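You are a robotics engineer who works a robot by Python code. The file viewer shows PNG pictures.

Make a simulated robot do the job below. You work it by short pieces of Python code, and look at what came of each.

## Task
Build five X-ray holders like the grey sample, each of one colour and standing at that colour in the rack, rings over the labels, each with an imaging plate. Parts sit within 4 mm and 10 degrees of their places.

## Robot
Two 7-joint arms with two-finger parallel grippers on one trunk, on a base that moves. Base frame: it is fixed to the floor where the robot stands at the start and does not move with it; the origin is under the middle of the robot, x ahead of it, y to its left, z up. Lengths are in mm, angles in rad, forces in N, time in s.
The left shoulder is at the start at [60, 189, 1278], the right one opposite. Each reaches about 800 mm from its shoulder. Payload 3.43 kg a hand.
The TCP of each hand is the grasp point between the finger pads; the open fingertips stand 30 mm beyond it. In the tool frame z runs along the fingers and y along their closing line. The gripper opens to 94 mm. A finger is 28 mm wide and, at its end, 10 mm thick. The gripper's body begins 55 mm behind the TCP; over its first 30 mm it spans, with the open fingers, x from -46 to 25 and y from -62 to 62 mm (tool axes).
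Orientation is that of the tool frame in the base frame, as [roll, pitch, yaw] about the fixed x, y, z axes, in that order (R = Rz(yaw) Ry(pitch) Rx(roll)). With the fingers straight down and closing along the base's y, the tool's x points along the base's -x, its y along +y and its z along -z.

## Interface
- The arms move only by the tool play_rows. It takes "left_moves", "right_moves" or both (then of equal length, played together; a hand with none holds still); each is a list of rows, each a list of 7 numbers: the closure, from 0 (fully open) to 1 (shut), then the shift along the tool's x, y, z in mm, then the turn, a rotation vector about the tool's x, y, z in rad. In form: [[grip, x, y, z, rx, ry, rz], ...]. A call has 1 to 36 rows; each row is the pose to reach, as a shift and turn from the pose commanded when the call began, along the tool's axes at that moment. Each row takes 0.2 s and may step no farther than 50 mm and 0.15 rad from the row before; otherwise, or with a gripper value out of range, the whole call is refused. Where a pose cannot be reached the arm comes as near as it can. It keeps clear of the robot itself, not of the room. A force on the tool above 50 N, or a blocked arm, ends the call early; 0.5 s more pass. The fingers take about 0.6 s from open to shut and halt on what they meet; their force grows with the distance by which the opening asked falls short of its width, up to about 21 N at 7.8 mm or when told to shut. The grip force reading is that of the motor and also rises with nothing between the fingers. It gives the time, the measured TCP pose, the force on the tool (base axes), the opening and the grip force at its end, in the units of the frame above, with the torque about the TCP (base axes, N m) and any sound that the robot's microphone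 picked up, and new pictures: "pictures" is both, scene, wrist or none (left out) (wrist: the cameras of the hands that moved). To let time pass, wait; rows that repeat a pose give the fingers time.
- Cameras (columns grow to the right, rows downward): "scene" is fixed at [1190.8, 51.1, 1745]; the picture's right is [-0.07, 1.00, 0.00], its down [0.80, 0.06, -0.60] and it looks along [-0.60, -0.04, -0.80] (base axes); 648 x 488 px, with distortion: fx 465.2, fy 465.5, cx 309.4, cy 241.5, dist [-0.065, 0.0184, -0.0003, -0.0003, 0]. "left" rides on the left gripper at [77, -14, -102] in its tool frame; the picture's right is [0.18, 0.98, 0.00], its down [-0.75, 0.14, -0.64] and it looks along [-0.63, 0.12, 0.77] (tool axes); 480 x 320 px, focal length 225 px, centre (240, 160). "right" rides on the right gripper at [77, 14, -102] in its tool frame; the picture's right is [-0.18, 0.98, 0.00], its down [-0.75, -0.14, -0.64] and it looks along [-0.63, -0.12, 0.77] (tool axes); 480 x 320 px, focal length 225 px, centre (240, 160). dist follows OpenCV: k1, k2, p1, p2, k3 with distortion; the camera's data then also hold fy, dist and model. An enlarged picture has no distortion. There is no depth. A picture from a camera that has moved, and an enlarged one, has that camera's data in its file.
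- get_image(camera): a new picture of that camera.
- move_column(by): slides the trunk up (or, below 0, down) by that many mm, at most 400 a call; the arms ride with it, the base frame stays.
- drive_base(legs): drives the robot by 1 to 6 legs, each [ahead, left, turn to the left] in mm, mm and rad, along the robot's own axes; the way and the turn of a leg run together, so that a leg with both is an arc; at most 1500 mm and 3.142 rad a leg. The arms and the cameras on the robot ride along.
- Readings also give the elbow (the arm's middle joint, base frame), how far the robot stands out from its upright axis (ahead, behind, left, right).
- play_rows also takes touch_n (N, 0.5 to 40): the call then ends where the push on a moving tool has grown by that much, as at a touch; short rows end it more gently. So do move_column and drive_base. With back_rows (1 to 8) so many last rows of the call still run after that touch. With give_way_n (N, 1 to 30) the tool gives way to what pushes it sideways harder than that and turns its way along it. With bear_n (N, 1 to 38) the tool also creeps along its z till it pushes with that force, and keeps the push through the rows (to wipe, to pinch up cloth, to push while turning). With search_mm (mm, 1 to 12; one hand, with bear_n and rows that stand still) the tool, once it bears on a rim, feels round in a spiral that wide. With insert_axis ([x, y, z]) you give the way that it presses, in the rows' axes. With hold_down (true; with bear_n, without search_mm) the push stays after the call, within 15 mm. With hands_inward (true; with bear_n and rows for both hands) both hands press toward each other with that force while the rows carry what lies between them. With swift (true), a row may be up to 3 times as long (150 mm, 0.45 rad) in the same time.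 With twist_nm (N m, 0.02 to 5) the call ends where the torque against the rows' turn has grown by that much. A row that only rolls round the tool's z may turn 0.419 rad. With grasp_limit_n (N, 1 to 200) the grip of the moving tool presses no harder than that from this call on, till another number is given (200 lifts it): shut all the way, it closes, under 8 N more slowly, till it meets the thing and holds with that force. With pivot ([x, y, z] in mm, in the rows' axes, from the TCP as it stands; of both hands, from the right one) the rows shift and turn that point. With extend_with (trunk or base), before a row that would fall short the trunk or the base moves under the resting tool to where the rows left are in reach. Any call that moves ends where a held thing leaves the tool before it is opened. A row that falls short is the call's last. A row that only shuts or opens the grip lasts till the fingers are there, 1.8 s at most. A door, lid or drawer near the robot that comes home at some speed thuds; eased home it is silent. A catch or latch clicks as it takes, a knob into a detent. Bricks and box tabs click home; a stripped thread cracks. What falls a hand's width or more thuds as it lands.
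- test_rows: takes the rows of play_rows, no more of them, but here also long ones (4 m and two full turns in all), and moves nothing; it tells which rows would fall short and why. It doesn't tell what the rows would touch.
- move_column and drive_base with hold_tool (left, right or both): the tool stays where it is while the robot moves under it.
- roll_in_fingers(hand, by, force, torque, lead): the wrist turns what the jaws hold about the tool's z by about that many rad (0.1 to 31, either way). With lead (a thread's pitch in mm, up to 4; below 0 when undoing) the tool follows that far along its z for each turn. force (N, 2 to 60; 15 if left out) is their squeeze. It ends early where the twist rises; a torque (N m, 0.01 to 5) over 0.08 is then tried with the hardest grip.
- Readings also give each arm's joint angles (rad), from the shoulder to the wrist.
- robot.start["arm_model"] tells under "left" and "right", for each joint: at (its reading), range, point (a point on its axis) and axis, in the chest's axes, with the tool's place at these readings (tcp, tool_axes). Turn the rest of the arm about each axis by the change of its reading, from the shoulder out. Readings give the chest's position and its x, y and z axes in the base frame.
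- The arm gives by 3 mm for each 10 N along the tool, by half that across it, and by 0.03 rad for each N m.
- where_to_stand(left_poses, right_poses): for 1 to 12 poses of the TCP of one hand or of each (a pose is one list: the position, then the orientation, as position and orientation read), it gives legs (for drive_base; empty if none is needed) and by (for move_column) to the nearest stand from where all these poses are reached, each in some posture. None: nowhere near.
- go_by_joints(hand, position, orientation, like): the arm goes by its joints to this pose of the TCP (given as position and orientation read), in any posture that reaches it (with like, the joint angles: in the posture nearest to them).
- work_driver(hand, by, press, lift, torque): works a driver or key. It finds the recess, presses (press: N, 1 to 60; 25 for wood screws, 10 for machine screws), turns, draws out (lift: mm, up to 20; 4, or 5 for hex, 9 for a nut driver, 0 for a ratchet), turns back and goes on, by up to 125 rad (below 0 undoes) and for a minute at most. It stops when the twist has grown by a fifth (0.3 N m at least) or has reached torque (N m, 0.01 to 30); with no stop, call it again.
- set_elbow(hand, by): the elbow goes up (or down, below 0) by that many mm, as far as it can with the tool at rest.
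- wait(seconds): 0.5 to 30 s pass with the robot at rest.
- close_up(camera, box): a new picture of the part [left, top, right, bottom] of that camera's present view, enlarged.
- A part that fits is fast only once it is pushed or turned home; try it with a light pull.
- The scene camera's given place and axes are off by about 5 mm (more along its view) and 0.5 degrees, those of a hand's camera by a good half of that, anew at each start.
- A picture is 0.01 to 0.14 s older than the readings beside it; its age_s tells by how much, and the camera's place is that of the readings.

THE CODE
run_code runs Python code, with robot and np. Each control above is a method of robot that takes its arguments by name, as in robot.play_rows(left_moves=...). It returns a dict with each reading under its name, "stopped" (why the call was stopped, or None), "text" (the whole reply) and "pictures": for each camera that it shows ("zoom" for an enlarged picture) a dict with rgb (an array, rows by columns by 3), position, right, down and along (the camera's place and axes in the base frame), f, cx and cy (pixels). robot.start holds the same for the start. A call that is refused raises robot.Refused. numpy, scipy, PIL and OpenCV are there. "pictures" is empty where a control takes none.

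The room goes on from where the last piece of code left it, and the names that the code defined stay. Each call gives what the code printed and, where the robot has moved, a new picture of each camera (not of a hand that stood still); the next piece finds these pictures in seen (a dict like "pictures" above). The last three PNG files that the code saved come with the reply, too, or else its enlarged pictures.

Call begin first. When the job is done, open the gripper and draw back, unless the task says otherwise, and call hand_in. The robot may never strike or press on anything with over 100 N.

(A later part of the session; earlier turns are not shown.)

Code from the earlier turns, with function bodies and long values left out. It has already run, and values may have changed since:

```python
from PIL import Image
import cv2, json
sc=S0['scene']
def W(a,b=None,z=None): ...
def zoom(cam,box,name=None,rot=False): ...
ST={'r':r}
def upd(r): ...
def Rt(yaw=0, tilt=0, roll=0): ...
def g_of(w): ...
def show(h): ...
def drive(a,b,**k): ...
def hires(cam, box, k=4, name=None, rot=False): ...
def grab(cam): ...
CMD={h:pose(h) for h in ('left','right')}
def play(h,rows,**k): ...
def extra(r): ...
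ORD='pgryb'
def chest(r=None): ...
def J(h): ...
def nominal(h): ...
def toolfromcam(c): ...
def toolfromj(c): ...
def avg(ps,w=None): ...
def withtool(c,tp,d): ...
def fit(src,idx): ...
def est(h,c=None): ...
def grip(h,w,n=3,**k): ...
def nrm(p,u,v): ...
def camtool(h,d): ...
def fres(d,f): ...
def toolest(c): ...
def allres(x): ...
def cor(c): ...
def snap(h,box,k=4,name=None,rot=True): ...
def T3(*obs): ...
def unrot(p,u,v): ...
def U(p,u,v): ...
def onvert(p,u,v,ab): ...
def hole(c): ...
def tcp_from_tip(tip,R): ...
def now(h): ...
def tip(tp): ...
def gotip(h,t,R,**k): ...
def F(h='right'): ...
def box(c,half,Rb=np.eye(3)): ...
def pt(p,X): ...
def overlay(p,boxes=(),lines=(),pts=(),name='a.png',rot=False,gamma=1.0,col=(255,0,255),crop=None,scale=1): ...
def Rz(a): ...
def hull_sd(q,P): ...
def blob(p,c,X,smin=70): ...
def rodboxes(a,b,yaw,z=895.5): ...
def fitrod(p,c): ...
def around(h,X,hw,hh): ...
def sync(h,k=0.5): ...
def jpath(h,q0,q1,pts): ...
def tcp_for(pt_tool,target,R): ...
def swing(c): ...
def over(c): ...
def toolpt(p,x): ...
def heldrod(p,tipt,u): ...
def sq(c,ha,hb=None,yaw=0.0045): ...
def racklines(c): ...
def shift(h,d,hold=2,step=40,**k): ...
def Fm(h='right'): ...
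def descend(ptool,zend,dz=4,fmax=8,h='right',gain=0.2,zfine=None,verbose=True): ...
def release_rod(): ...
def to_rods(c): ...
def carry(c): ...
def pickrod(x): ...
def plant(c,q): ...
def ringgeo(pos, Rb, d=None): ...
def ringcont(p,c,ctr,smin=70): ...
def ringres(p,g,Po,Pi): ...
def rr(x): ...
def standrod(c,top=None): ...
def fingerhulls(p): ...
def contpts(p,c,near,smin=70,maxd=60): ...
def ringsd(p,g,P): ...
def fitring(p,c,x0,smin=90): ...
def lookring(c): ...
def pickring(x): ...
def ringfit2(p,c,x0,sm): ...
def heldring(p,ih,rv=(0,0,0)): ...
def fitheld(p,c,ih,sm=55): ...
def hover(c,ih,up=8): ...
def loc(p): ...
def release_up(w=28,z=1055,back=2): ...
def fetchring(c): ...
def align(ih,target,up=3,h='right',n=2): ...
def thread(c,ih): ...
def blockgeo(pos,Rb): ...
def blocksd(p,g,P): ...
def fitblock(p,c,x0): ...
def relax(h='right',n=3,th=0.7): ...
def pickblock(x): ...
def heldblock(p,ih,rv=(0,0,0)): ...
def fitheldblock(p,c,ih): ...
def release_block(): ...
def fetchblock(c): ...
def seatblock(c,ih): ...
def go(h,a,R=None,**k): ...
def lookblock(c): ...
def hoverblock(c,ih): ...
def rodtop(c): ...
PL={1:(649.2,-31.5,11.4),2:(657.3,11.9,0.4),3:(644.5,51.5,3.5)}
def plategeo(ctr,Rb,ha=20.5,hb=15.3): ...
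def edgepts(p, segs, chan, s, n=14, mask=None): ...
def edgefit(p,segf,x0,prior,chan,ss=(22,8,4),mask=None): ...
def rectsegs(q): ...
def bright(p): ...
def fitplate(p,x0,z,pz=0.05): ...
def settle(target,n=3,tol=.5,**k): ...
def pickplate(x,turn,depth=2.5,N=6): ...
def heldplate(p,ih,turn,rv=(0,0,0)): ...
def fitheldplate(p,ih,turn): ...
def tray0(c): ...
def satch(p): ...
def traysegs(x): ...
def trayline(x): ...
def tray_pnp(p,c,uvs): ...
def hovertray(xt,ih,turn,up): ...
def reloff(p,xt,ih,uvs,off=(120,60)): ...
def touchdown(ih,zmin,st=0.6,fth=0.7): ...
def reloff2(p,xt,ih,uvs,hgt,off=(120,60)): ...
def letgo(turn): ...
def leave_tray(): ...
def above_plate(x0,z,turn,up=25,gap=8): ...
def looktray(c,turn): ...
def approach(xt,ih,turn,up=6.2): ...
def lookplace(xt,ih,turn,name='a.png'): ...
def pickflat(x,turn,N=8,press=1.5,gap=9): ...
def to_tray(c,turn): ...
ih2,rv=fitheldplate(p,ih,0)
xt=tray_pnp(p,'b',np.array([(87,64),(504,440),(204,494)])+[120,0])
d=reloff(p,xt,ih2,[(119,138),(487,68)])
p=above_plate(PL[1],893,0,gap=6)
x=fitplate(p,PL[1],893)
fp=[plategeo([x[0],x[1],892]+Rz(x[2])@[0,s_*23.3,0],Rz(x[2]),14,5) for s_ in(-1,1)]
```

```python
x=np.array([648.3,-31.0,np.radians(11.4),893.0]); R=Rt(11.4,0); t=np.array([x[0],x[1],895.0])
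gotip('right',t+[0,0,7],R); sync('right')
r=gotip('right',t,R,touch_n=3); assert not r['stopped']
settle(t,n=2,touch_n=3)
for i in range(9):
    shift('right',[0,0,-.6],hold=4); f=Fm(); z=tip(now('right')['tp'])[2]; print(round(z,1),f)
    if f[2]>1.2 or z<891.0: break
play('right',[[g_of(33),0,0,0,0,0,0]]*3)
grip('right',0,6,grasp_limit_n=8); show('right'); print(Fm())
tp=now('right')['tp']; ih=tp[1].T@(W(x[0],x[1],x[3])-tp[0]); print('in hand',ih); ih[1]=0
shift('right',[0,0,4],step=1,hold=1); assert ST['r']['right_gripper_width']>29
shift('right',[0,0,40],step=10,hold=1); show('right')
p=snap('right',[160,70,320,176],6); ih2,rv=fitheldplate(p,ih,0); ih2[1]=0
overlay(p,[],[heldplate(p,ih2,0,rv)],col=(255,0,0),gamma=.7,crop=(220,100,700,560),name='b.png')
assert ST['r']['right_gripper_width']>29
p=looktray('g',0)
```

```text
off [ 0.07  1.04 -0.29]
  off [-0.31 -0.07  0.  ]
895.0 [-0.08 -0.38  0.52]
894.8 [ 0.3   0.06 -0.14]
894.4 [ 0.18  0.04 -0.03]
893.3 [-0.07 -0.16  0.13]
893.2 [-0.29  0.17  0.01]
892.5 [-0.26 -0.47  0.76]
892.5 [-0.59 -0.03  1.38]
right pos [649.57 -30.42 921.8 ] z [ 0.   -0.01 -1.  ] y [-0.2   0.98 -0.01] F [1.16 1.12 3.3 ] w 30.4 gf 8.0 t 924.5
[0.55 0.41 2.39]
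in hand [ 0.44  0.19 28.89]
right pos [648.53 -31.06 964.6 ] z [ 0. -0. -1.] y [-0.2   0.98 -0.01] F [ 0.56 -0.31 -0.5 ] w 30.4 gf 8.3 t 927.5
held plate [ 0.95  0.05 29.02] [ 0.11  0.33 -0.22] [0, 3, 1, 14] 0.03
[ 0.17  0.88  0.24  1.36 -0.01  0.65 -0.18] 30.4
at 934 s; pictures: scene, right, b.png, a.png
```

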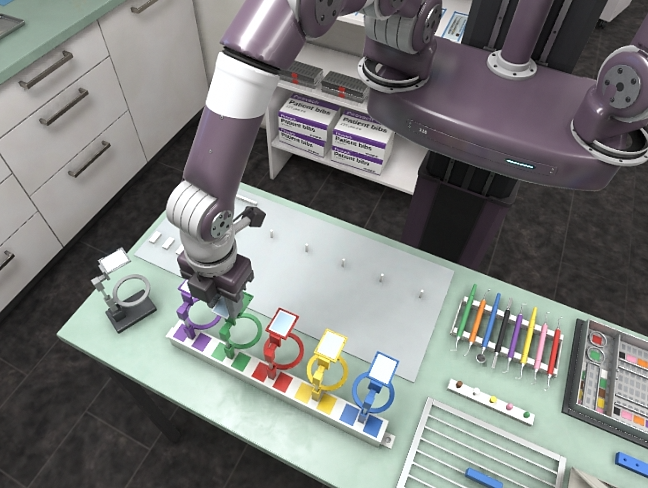

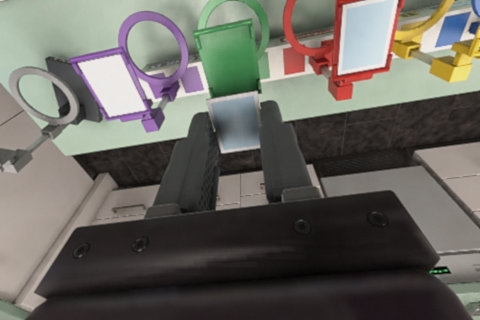

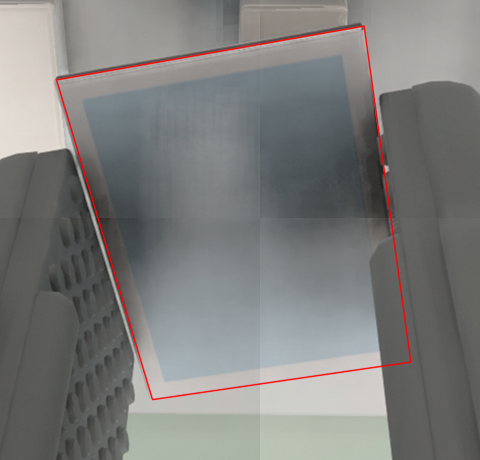

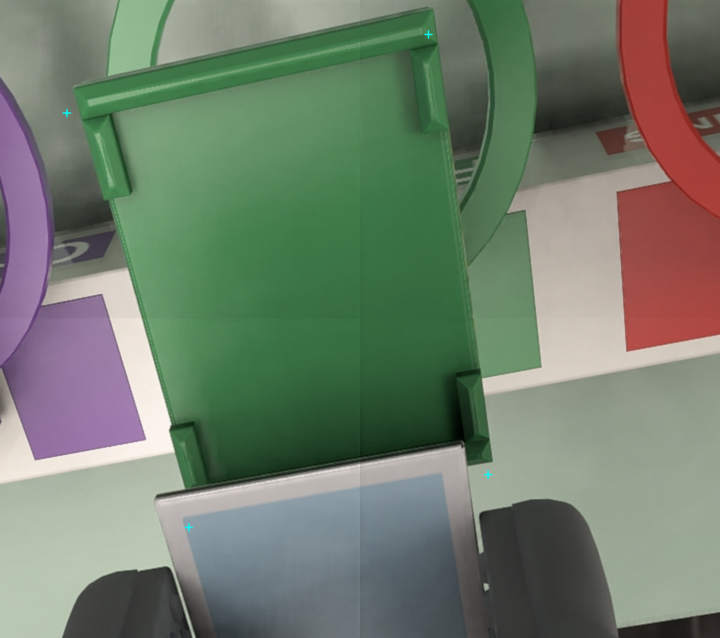

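```python
xt=tray_pnp(p,'g',np.array([(74,90),(433,12),(492,461)])+[120,0])
approach(xt,ih2,0,up=4.8); p=lookplace(xt,ih2,0)
```

```text
g tray [ 786.87  222.4  1051.73] [ 0.02 -0.94] 1.2
[-0.38 -0.16 -0.1 ]
plate at [ 786.46  222.2  1056.44] tray [ 786.87  222.4  1051.73]
at 937 s; pictures: scene, right, a.png
```

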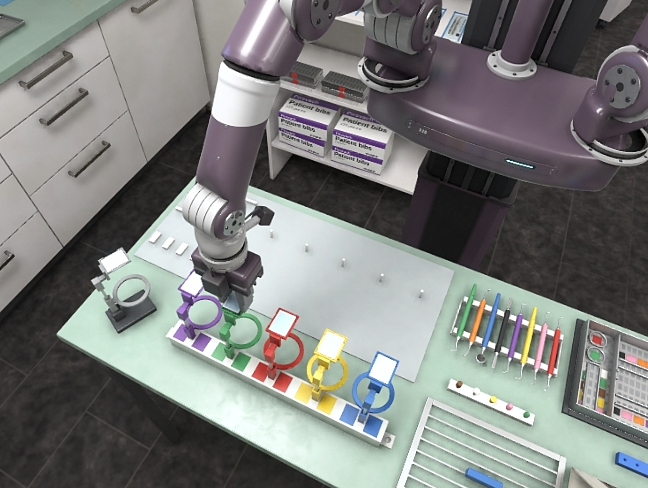

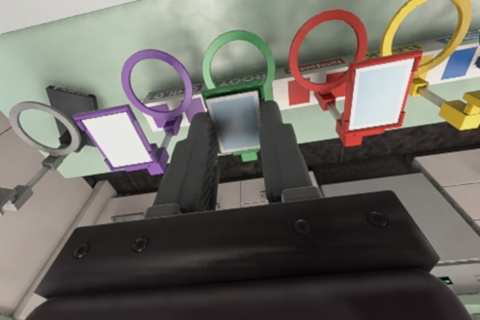

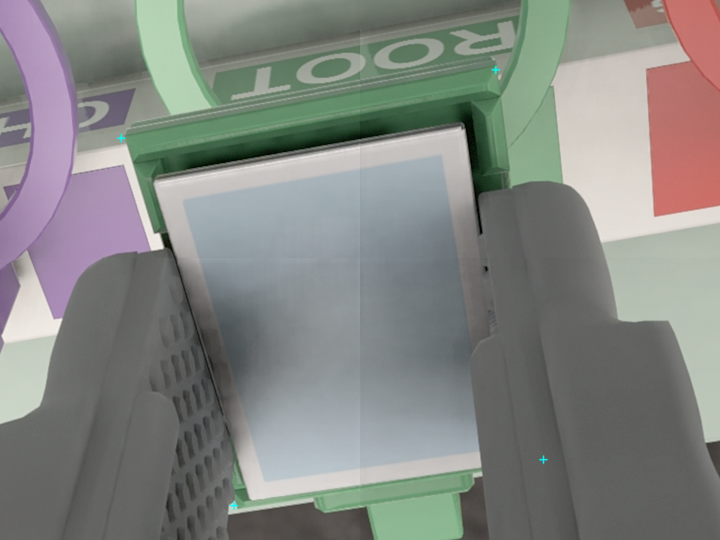

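```python
d=reloff(p,xt,ih2,[(126,134),(496,66)])
shift('right',[d[0],d[1],-.5],hold=3)
touchdown(ih2,1051.5,st=.5)
p=lookplace(xt,ih2,0)
```

```text
tray - plate [ 0.06  0.53 -4.71]
1055.6 [-0.17  0.04 -0.1 ]
1055.1 [-0.19  0.05  0.37]
1054.6 [-0.49 -0.29  0.85]
plate at [ 786.98  223.76 1054.34] tray [ 786.87  222.4  1051.73]
at 942 s; pictures: scene, a.png
```

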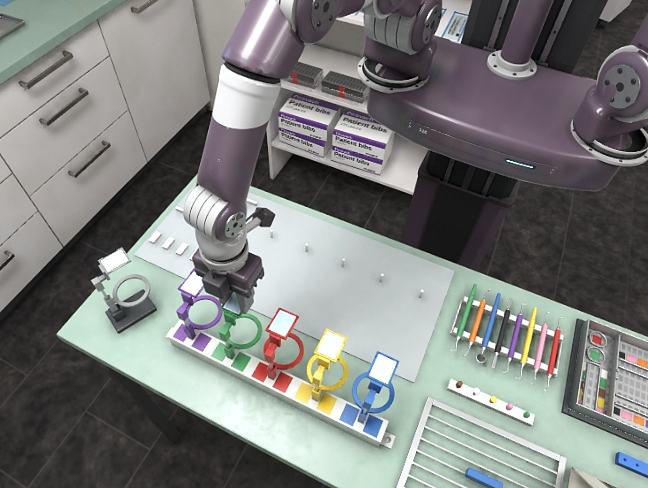

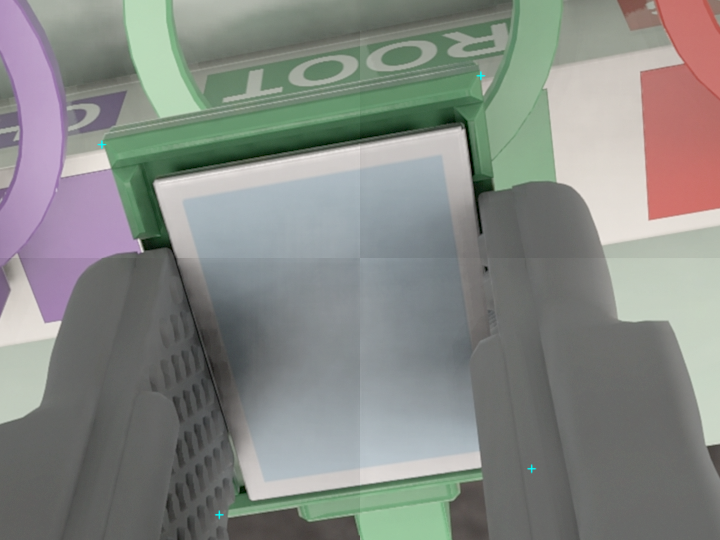

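```python
d=reloff(p,xt,ih2,[(103,142),(479,71)])
shift('right',[0,0,.8],hold=2); shift('right',[.6*d[0],.7*d[1],0],hold=3); print(Fm())
touchdown(ih2,1051.5,st=.5)
p=lookplace(xt,ih2,0)
```

```text
tray - plate [-0.48 -1.33 -2.61]
[0.36 0.38 0.2 ]
1054.9 [-0.48 -0.02  1.1 ]
plate at [ 787.1   222.77 1054.2 ] tray [ 786.87  222.4  1051.73]
at 945 s; pictures: scene, a.png
```

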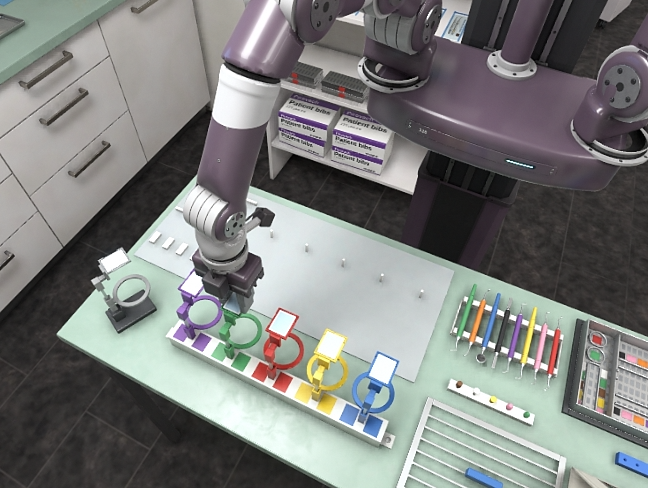

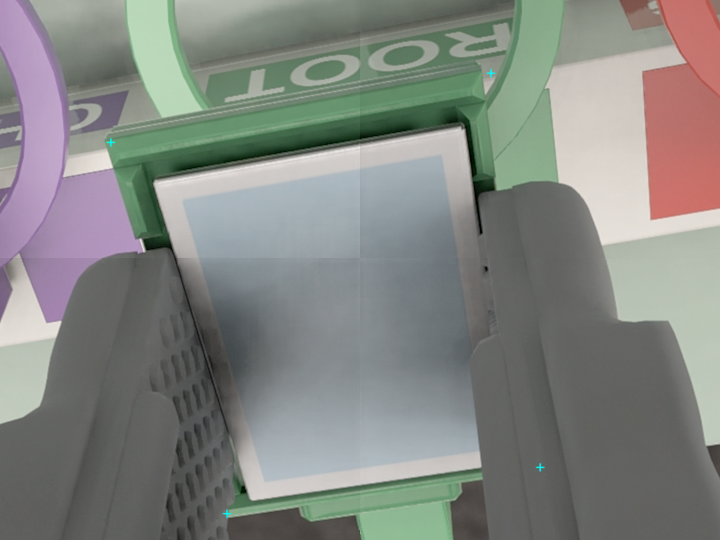

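```python
d=reloff(p,xt,ih2,[(105,142),(481,71)])
shift('right',[0,0,.8],hold=2); shift('right',[.6*d[0],.9*d[1],0],hold=3); print(Fm())
touchdown(ih2,1051.5,st=.5)
p=lookplace(xt,ih2,0)
```

```text
tray - plate [-0.49 -1.11 -2.47]
[-0.24 -0.13  0.11]
1055.2 [-0.06  0.31  0.04]
1054.7 [-0.29 -0.05 -0.39]
1054.2 [-0.12 -0.16  1.06]
plate at [ 786.27  222.17 1054.05] tray [ 786.87  222.4  1051.73]
at 950 s; pictures: scene, a.png
```

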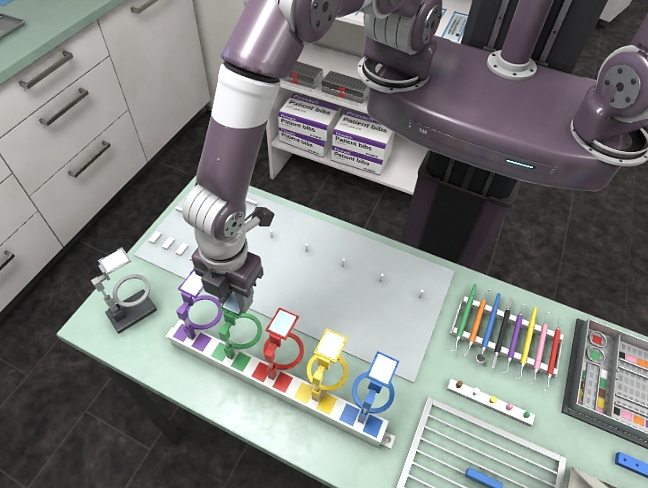

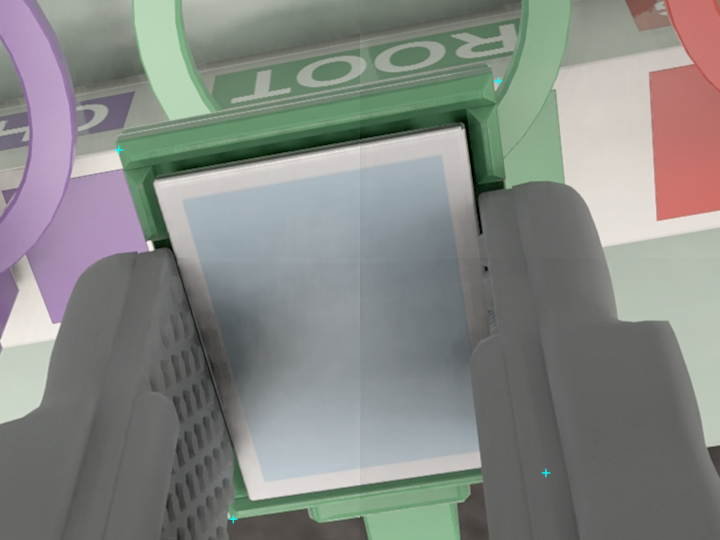

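```python
d=reloff(p,xt,ih2,[(116,145),(492,73)]); assert np.hypot(d[0],d[1])<.8
shift('right',[0,0,.4],hold=2)
letgo(0)
p=snap('right',[160,30,320,136],6); overlay(p,crop=(220,80,700,620));
```

```text
tray - plate [-0.11 -0.09 -2.32]
38.4 [-0.17  0.    0.09]
at 954 s; pictures: scene, right, a.png
```

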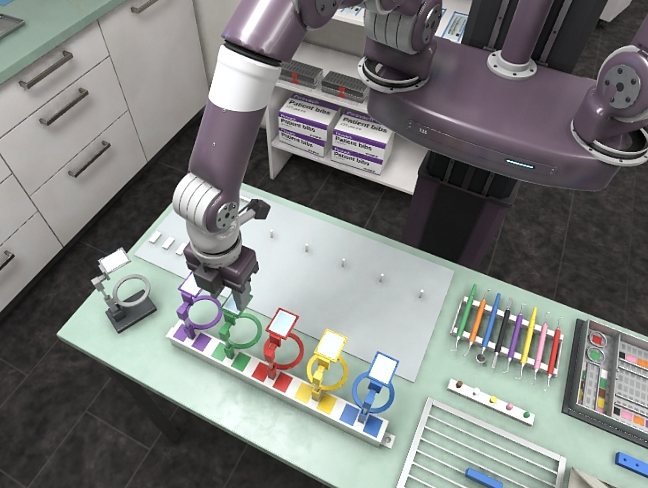

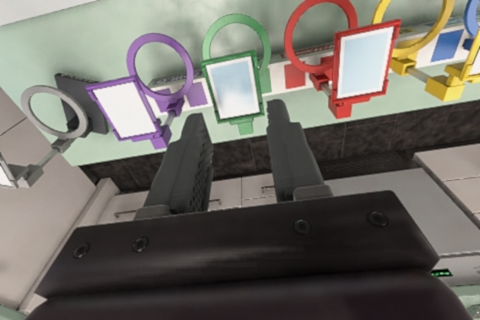

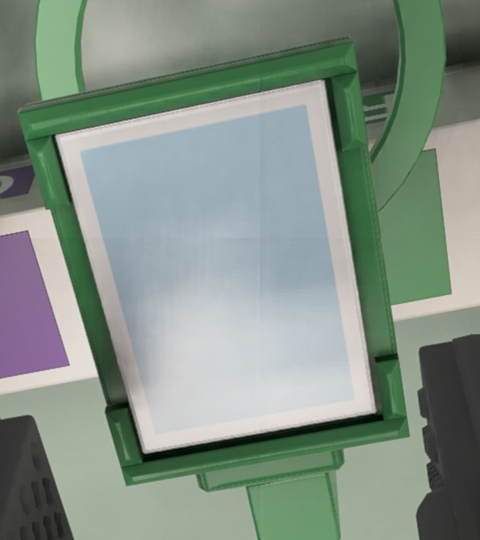

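```python
t=tip(CMD['right']); gotip('right',[t[0],t[1],1095],CMD['right'][1]); gotip('right',[690,t[1],1100],Rt(0,0)); grip('right',94,4,grasp_limit_n=200)
R=Rt(0,32); go('right',[680,310,1110],R); sync('right'); print(J('right'))
V1=snap('right',[80,0,400,160],3)
def model(c):
    h=hole(c); Rb=Rz(.0045); g=ringgeo([h[0]-.5,h[1],945.5],Rb)
    return [plategeo([h[0]-48.3,h[1],1052.7],Rb),g['o'][1]],[box([h[0],h[1],934.5],[5.8,5.8,11],Rb)]
L=[];Bx=[]
for c in ORD: l,b=model(c); L+=l; Bx+=b
overlay(V1,Bx,L,col=(0,255,255),rot=True,name='a.png'); overlay(V1,rot=True,name='b.png');
```

```text
OFF TARGET 24.2 0.16 ['right hand out of reach, approached as far as the arm can: row 4 (row 4: joint 2 at its end (1 is at the shoulder); short by 7.0 mm and 0.052 rad)']
Traceback (most recent call last):
  File "code105", line 3, in <module>
    R=Rt(0,32); go('right',[680,310,1110],R); sync('right'); print(J('right'))
                ~~^^^^^^^^^^^^^^^^^^^^^^^^^^
  File "code64", line 6, in go
    CMD[h]=now(h)['tp']; raise RuntimeError('fell short')
                         ^^^^^^^^^^^^^^^^^^^^^^^^^^^^^^^^
RuntimeError: fell short
at 959 s; pictures: scene, right
```

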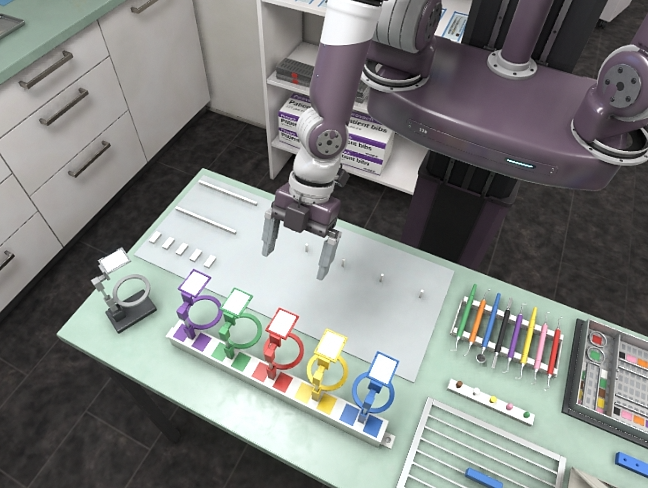

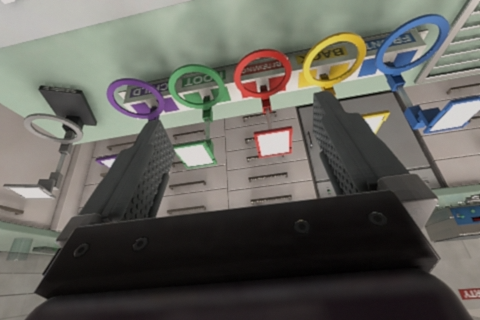

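```python
print(J('right'))
V1=snap('right',[80,10,480,170],3)
def model(c):
    h=hole(c); Rb=Rz(.0045); g=ringgeo([h[0]-.5,h[1],945.5],Rb)
    return [plategeo([h[0]-48.3,h[1],1052.7],Rb),g['o'][1]],[box([h[0],h[1],934.5],[5.8,5.8,11],Rb)]
L=[];Bx=[]
for c in ORD: l,b=model(c); L+=l; Bx+=b
overlay(V1,Bx,L,col=(0,255,255),rot=True,name='a.png')
V2=snap('right',[160,122,320,175],6,'b.png',True)
hires('scene',[160,260,410,450],3,'c.png');
```

```text
[ 0.08 -0.33  1.61  1.42  0.79  0.04 -0.86]
at 959 s; pictures: a.png, b.png, c.png
```

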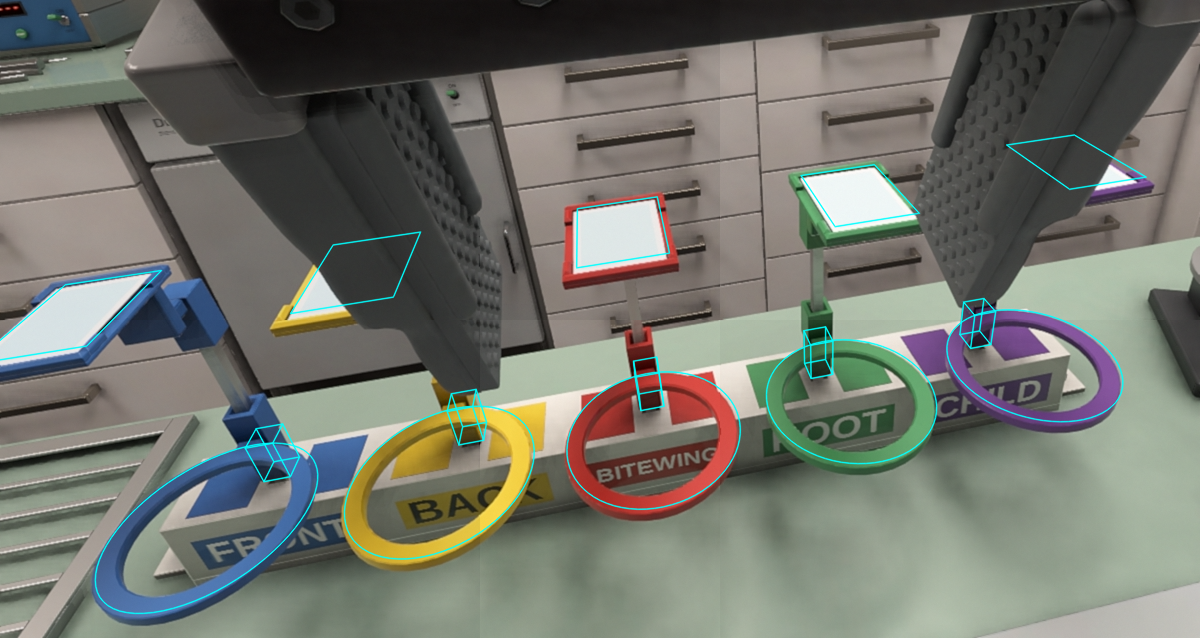

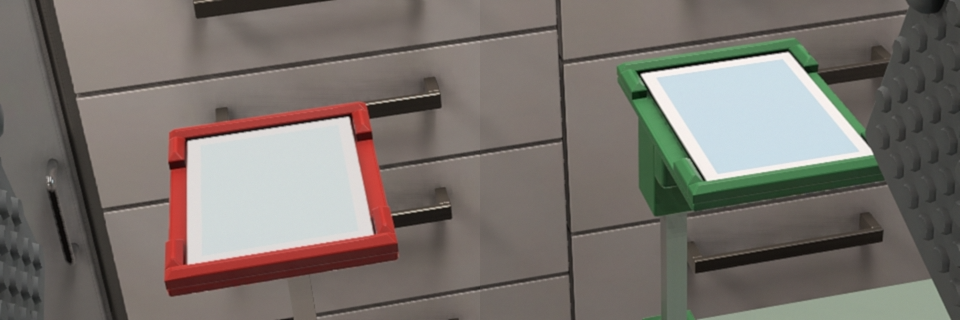

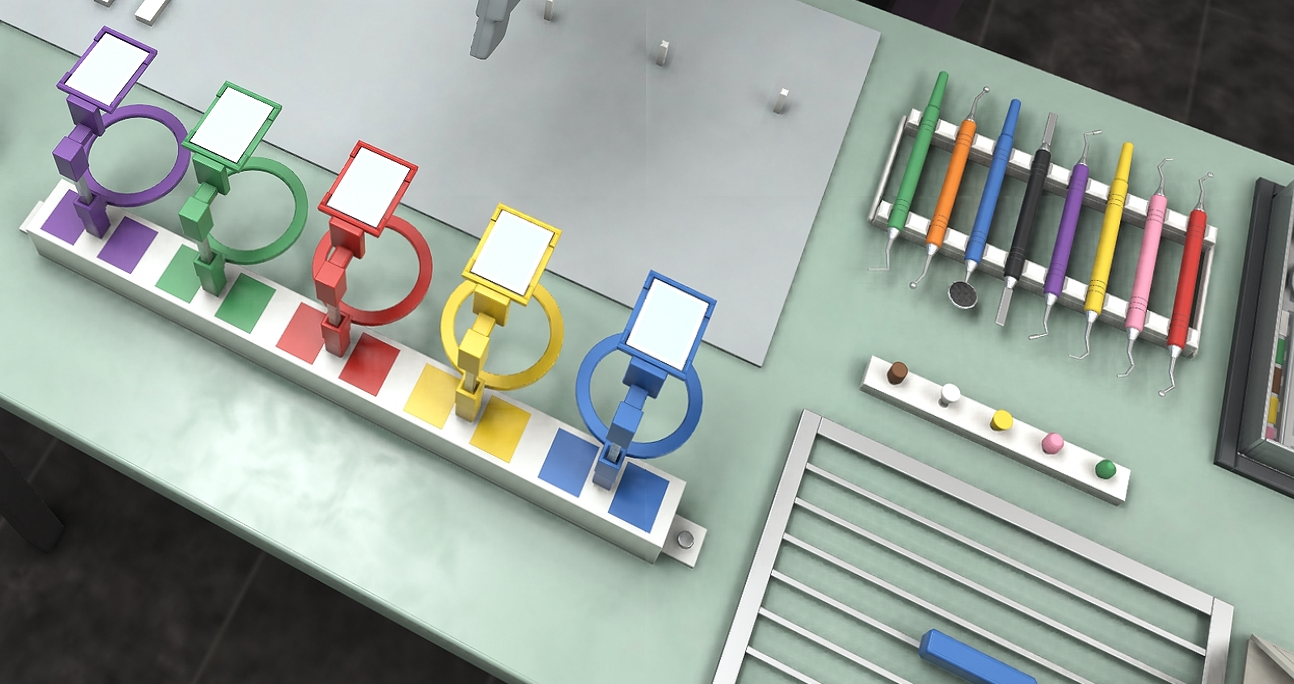

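```python
go('right',[660,300,1150],Rt(0,5))
drive(170,480)
r=upd(robot.wait(seconds=3)); print(extra(r)); show('right'); show('left')
s1=grab('scene')
d=np.abs(cv2.GaussianBlur(s1['rgb'],(5,5),0).astype(int)-cv2.GaussianBlur(sc['rgb'],(5,5),0).astype(int)).max(2)
Image.fromarray(np.clip(d*4,0,255).astype(np.uint8)).save('a.png')
zoom('scene',[75,235,315,400],'b.png');
```

```text
base (array([ 170.75,  477.53, 1372.8 ]), -0.395)
[]
right pos [ 541.89  278.42 1147.3 ] z [ 0.09  0.   -1.  ] y [0. 1. 0.] F [ 0.93 -0.16  0.  ] w 93.8 gf 0.0 t 965.5
left pos [ 423.    871.97 1310.8 ] z [-0. -0. -1.] y [-0.  1. -0.] F [-0.41  0.48 -0.4 ] w 94.0 gf 0.1 t 965.5
at 966 s; pictures: scene, right, left, a.png, b.png
```

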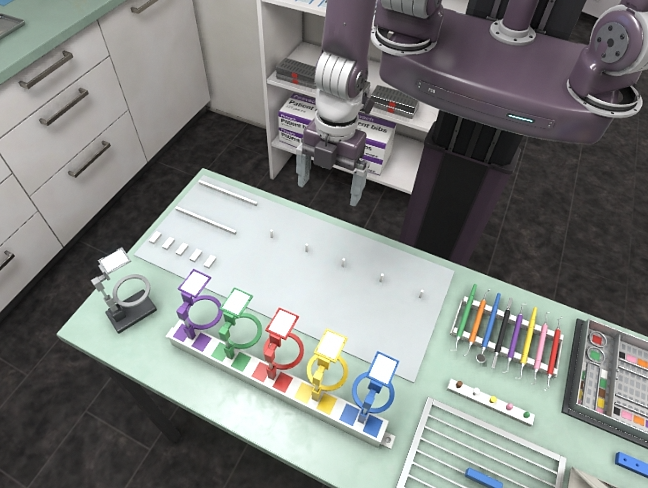

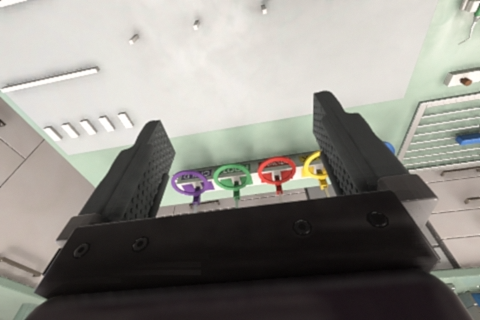

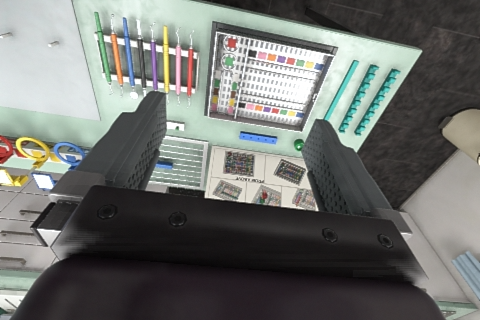

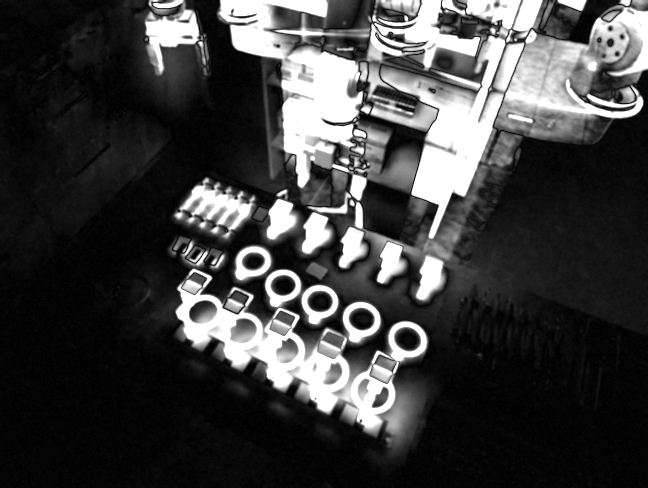

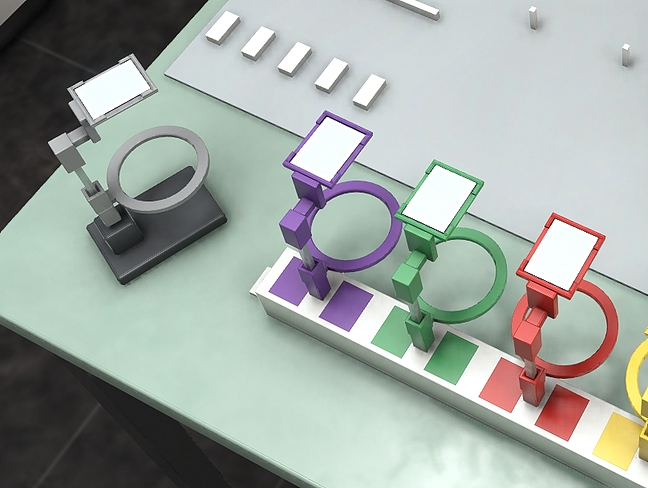

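Request:
hand_in()

```text
Handed in.
```

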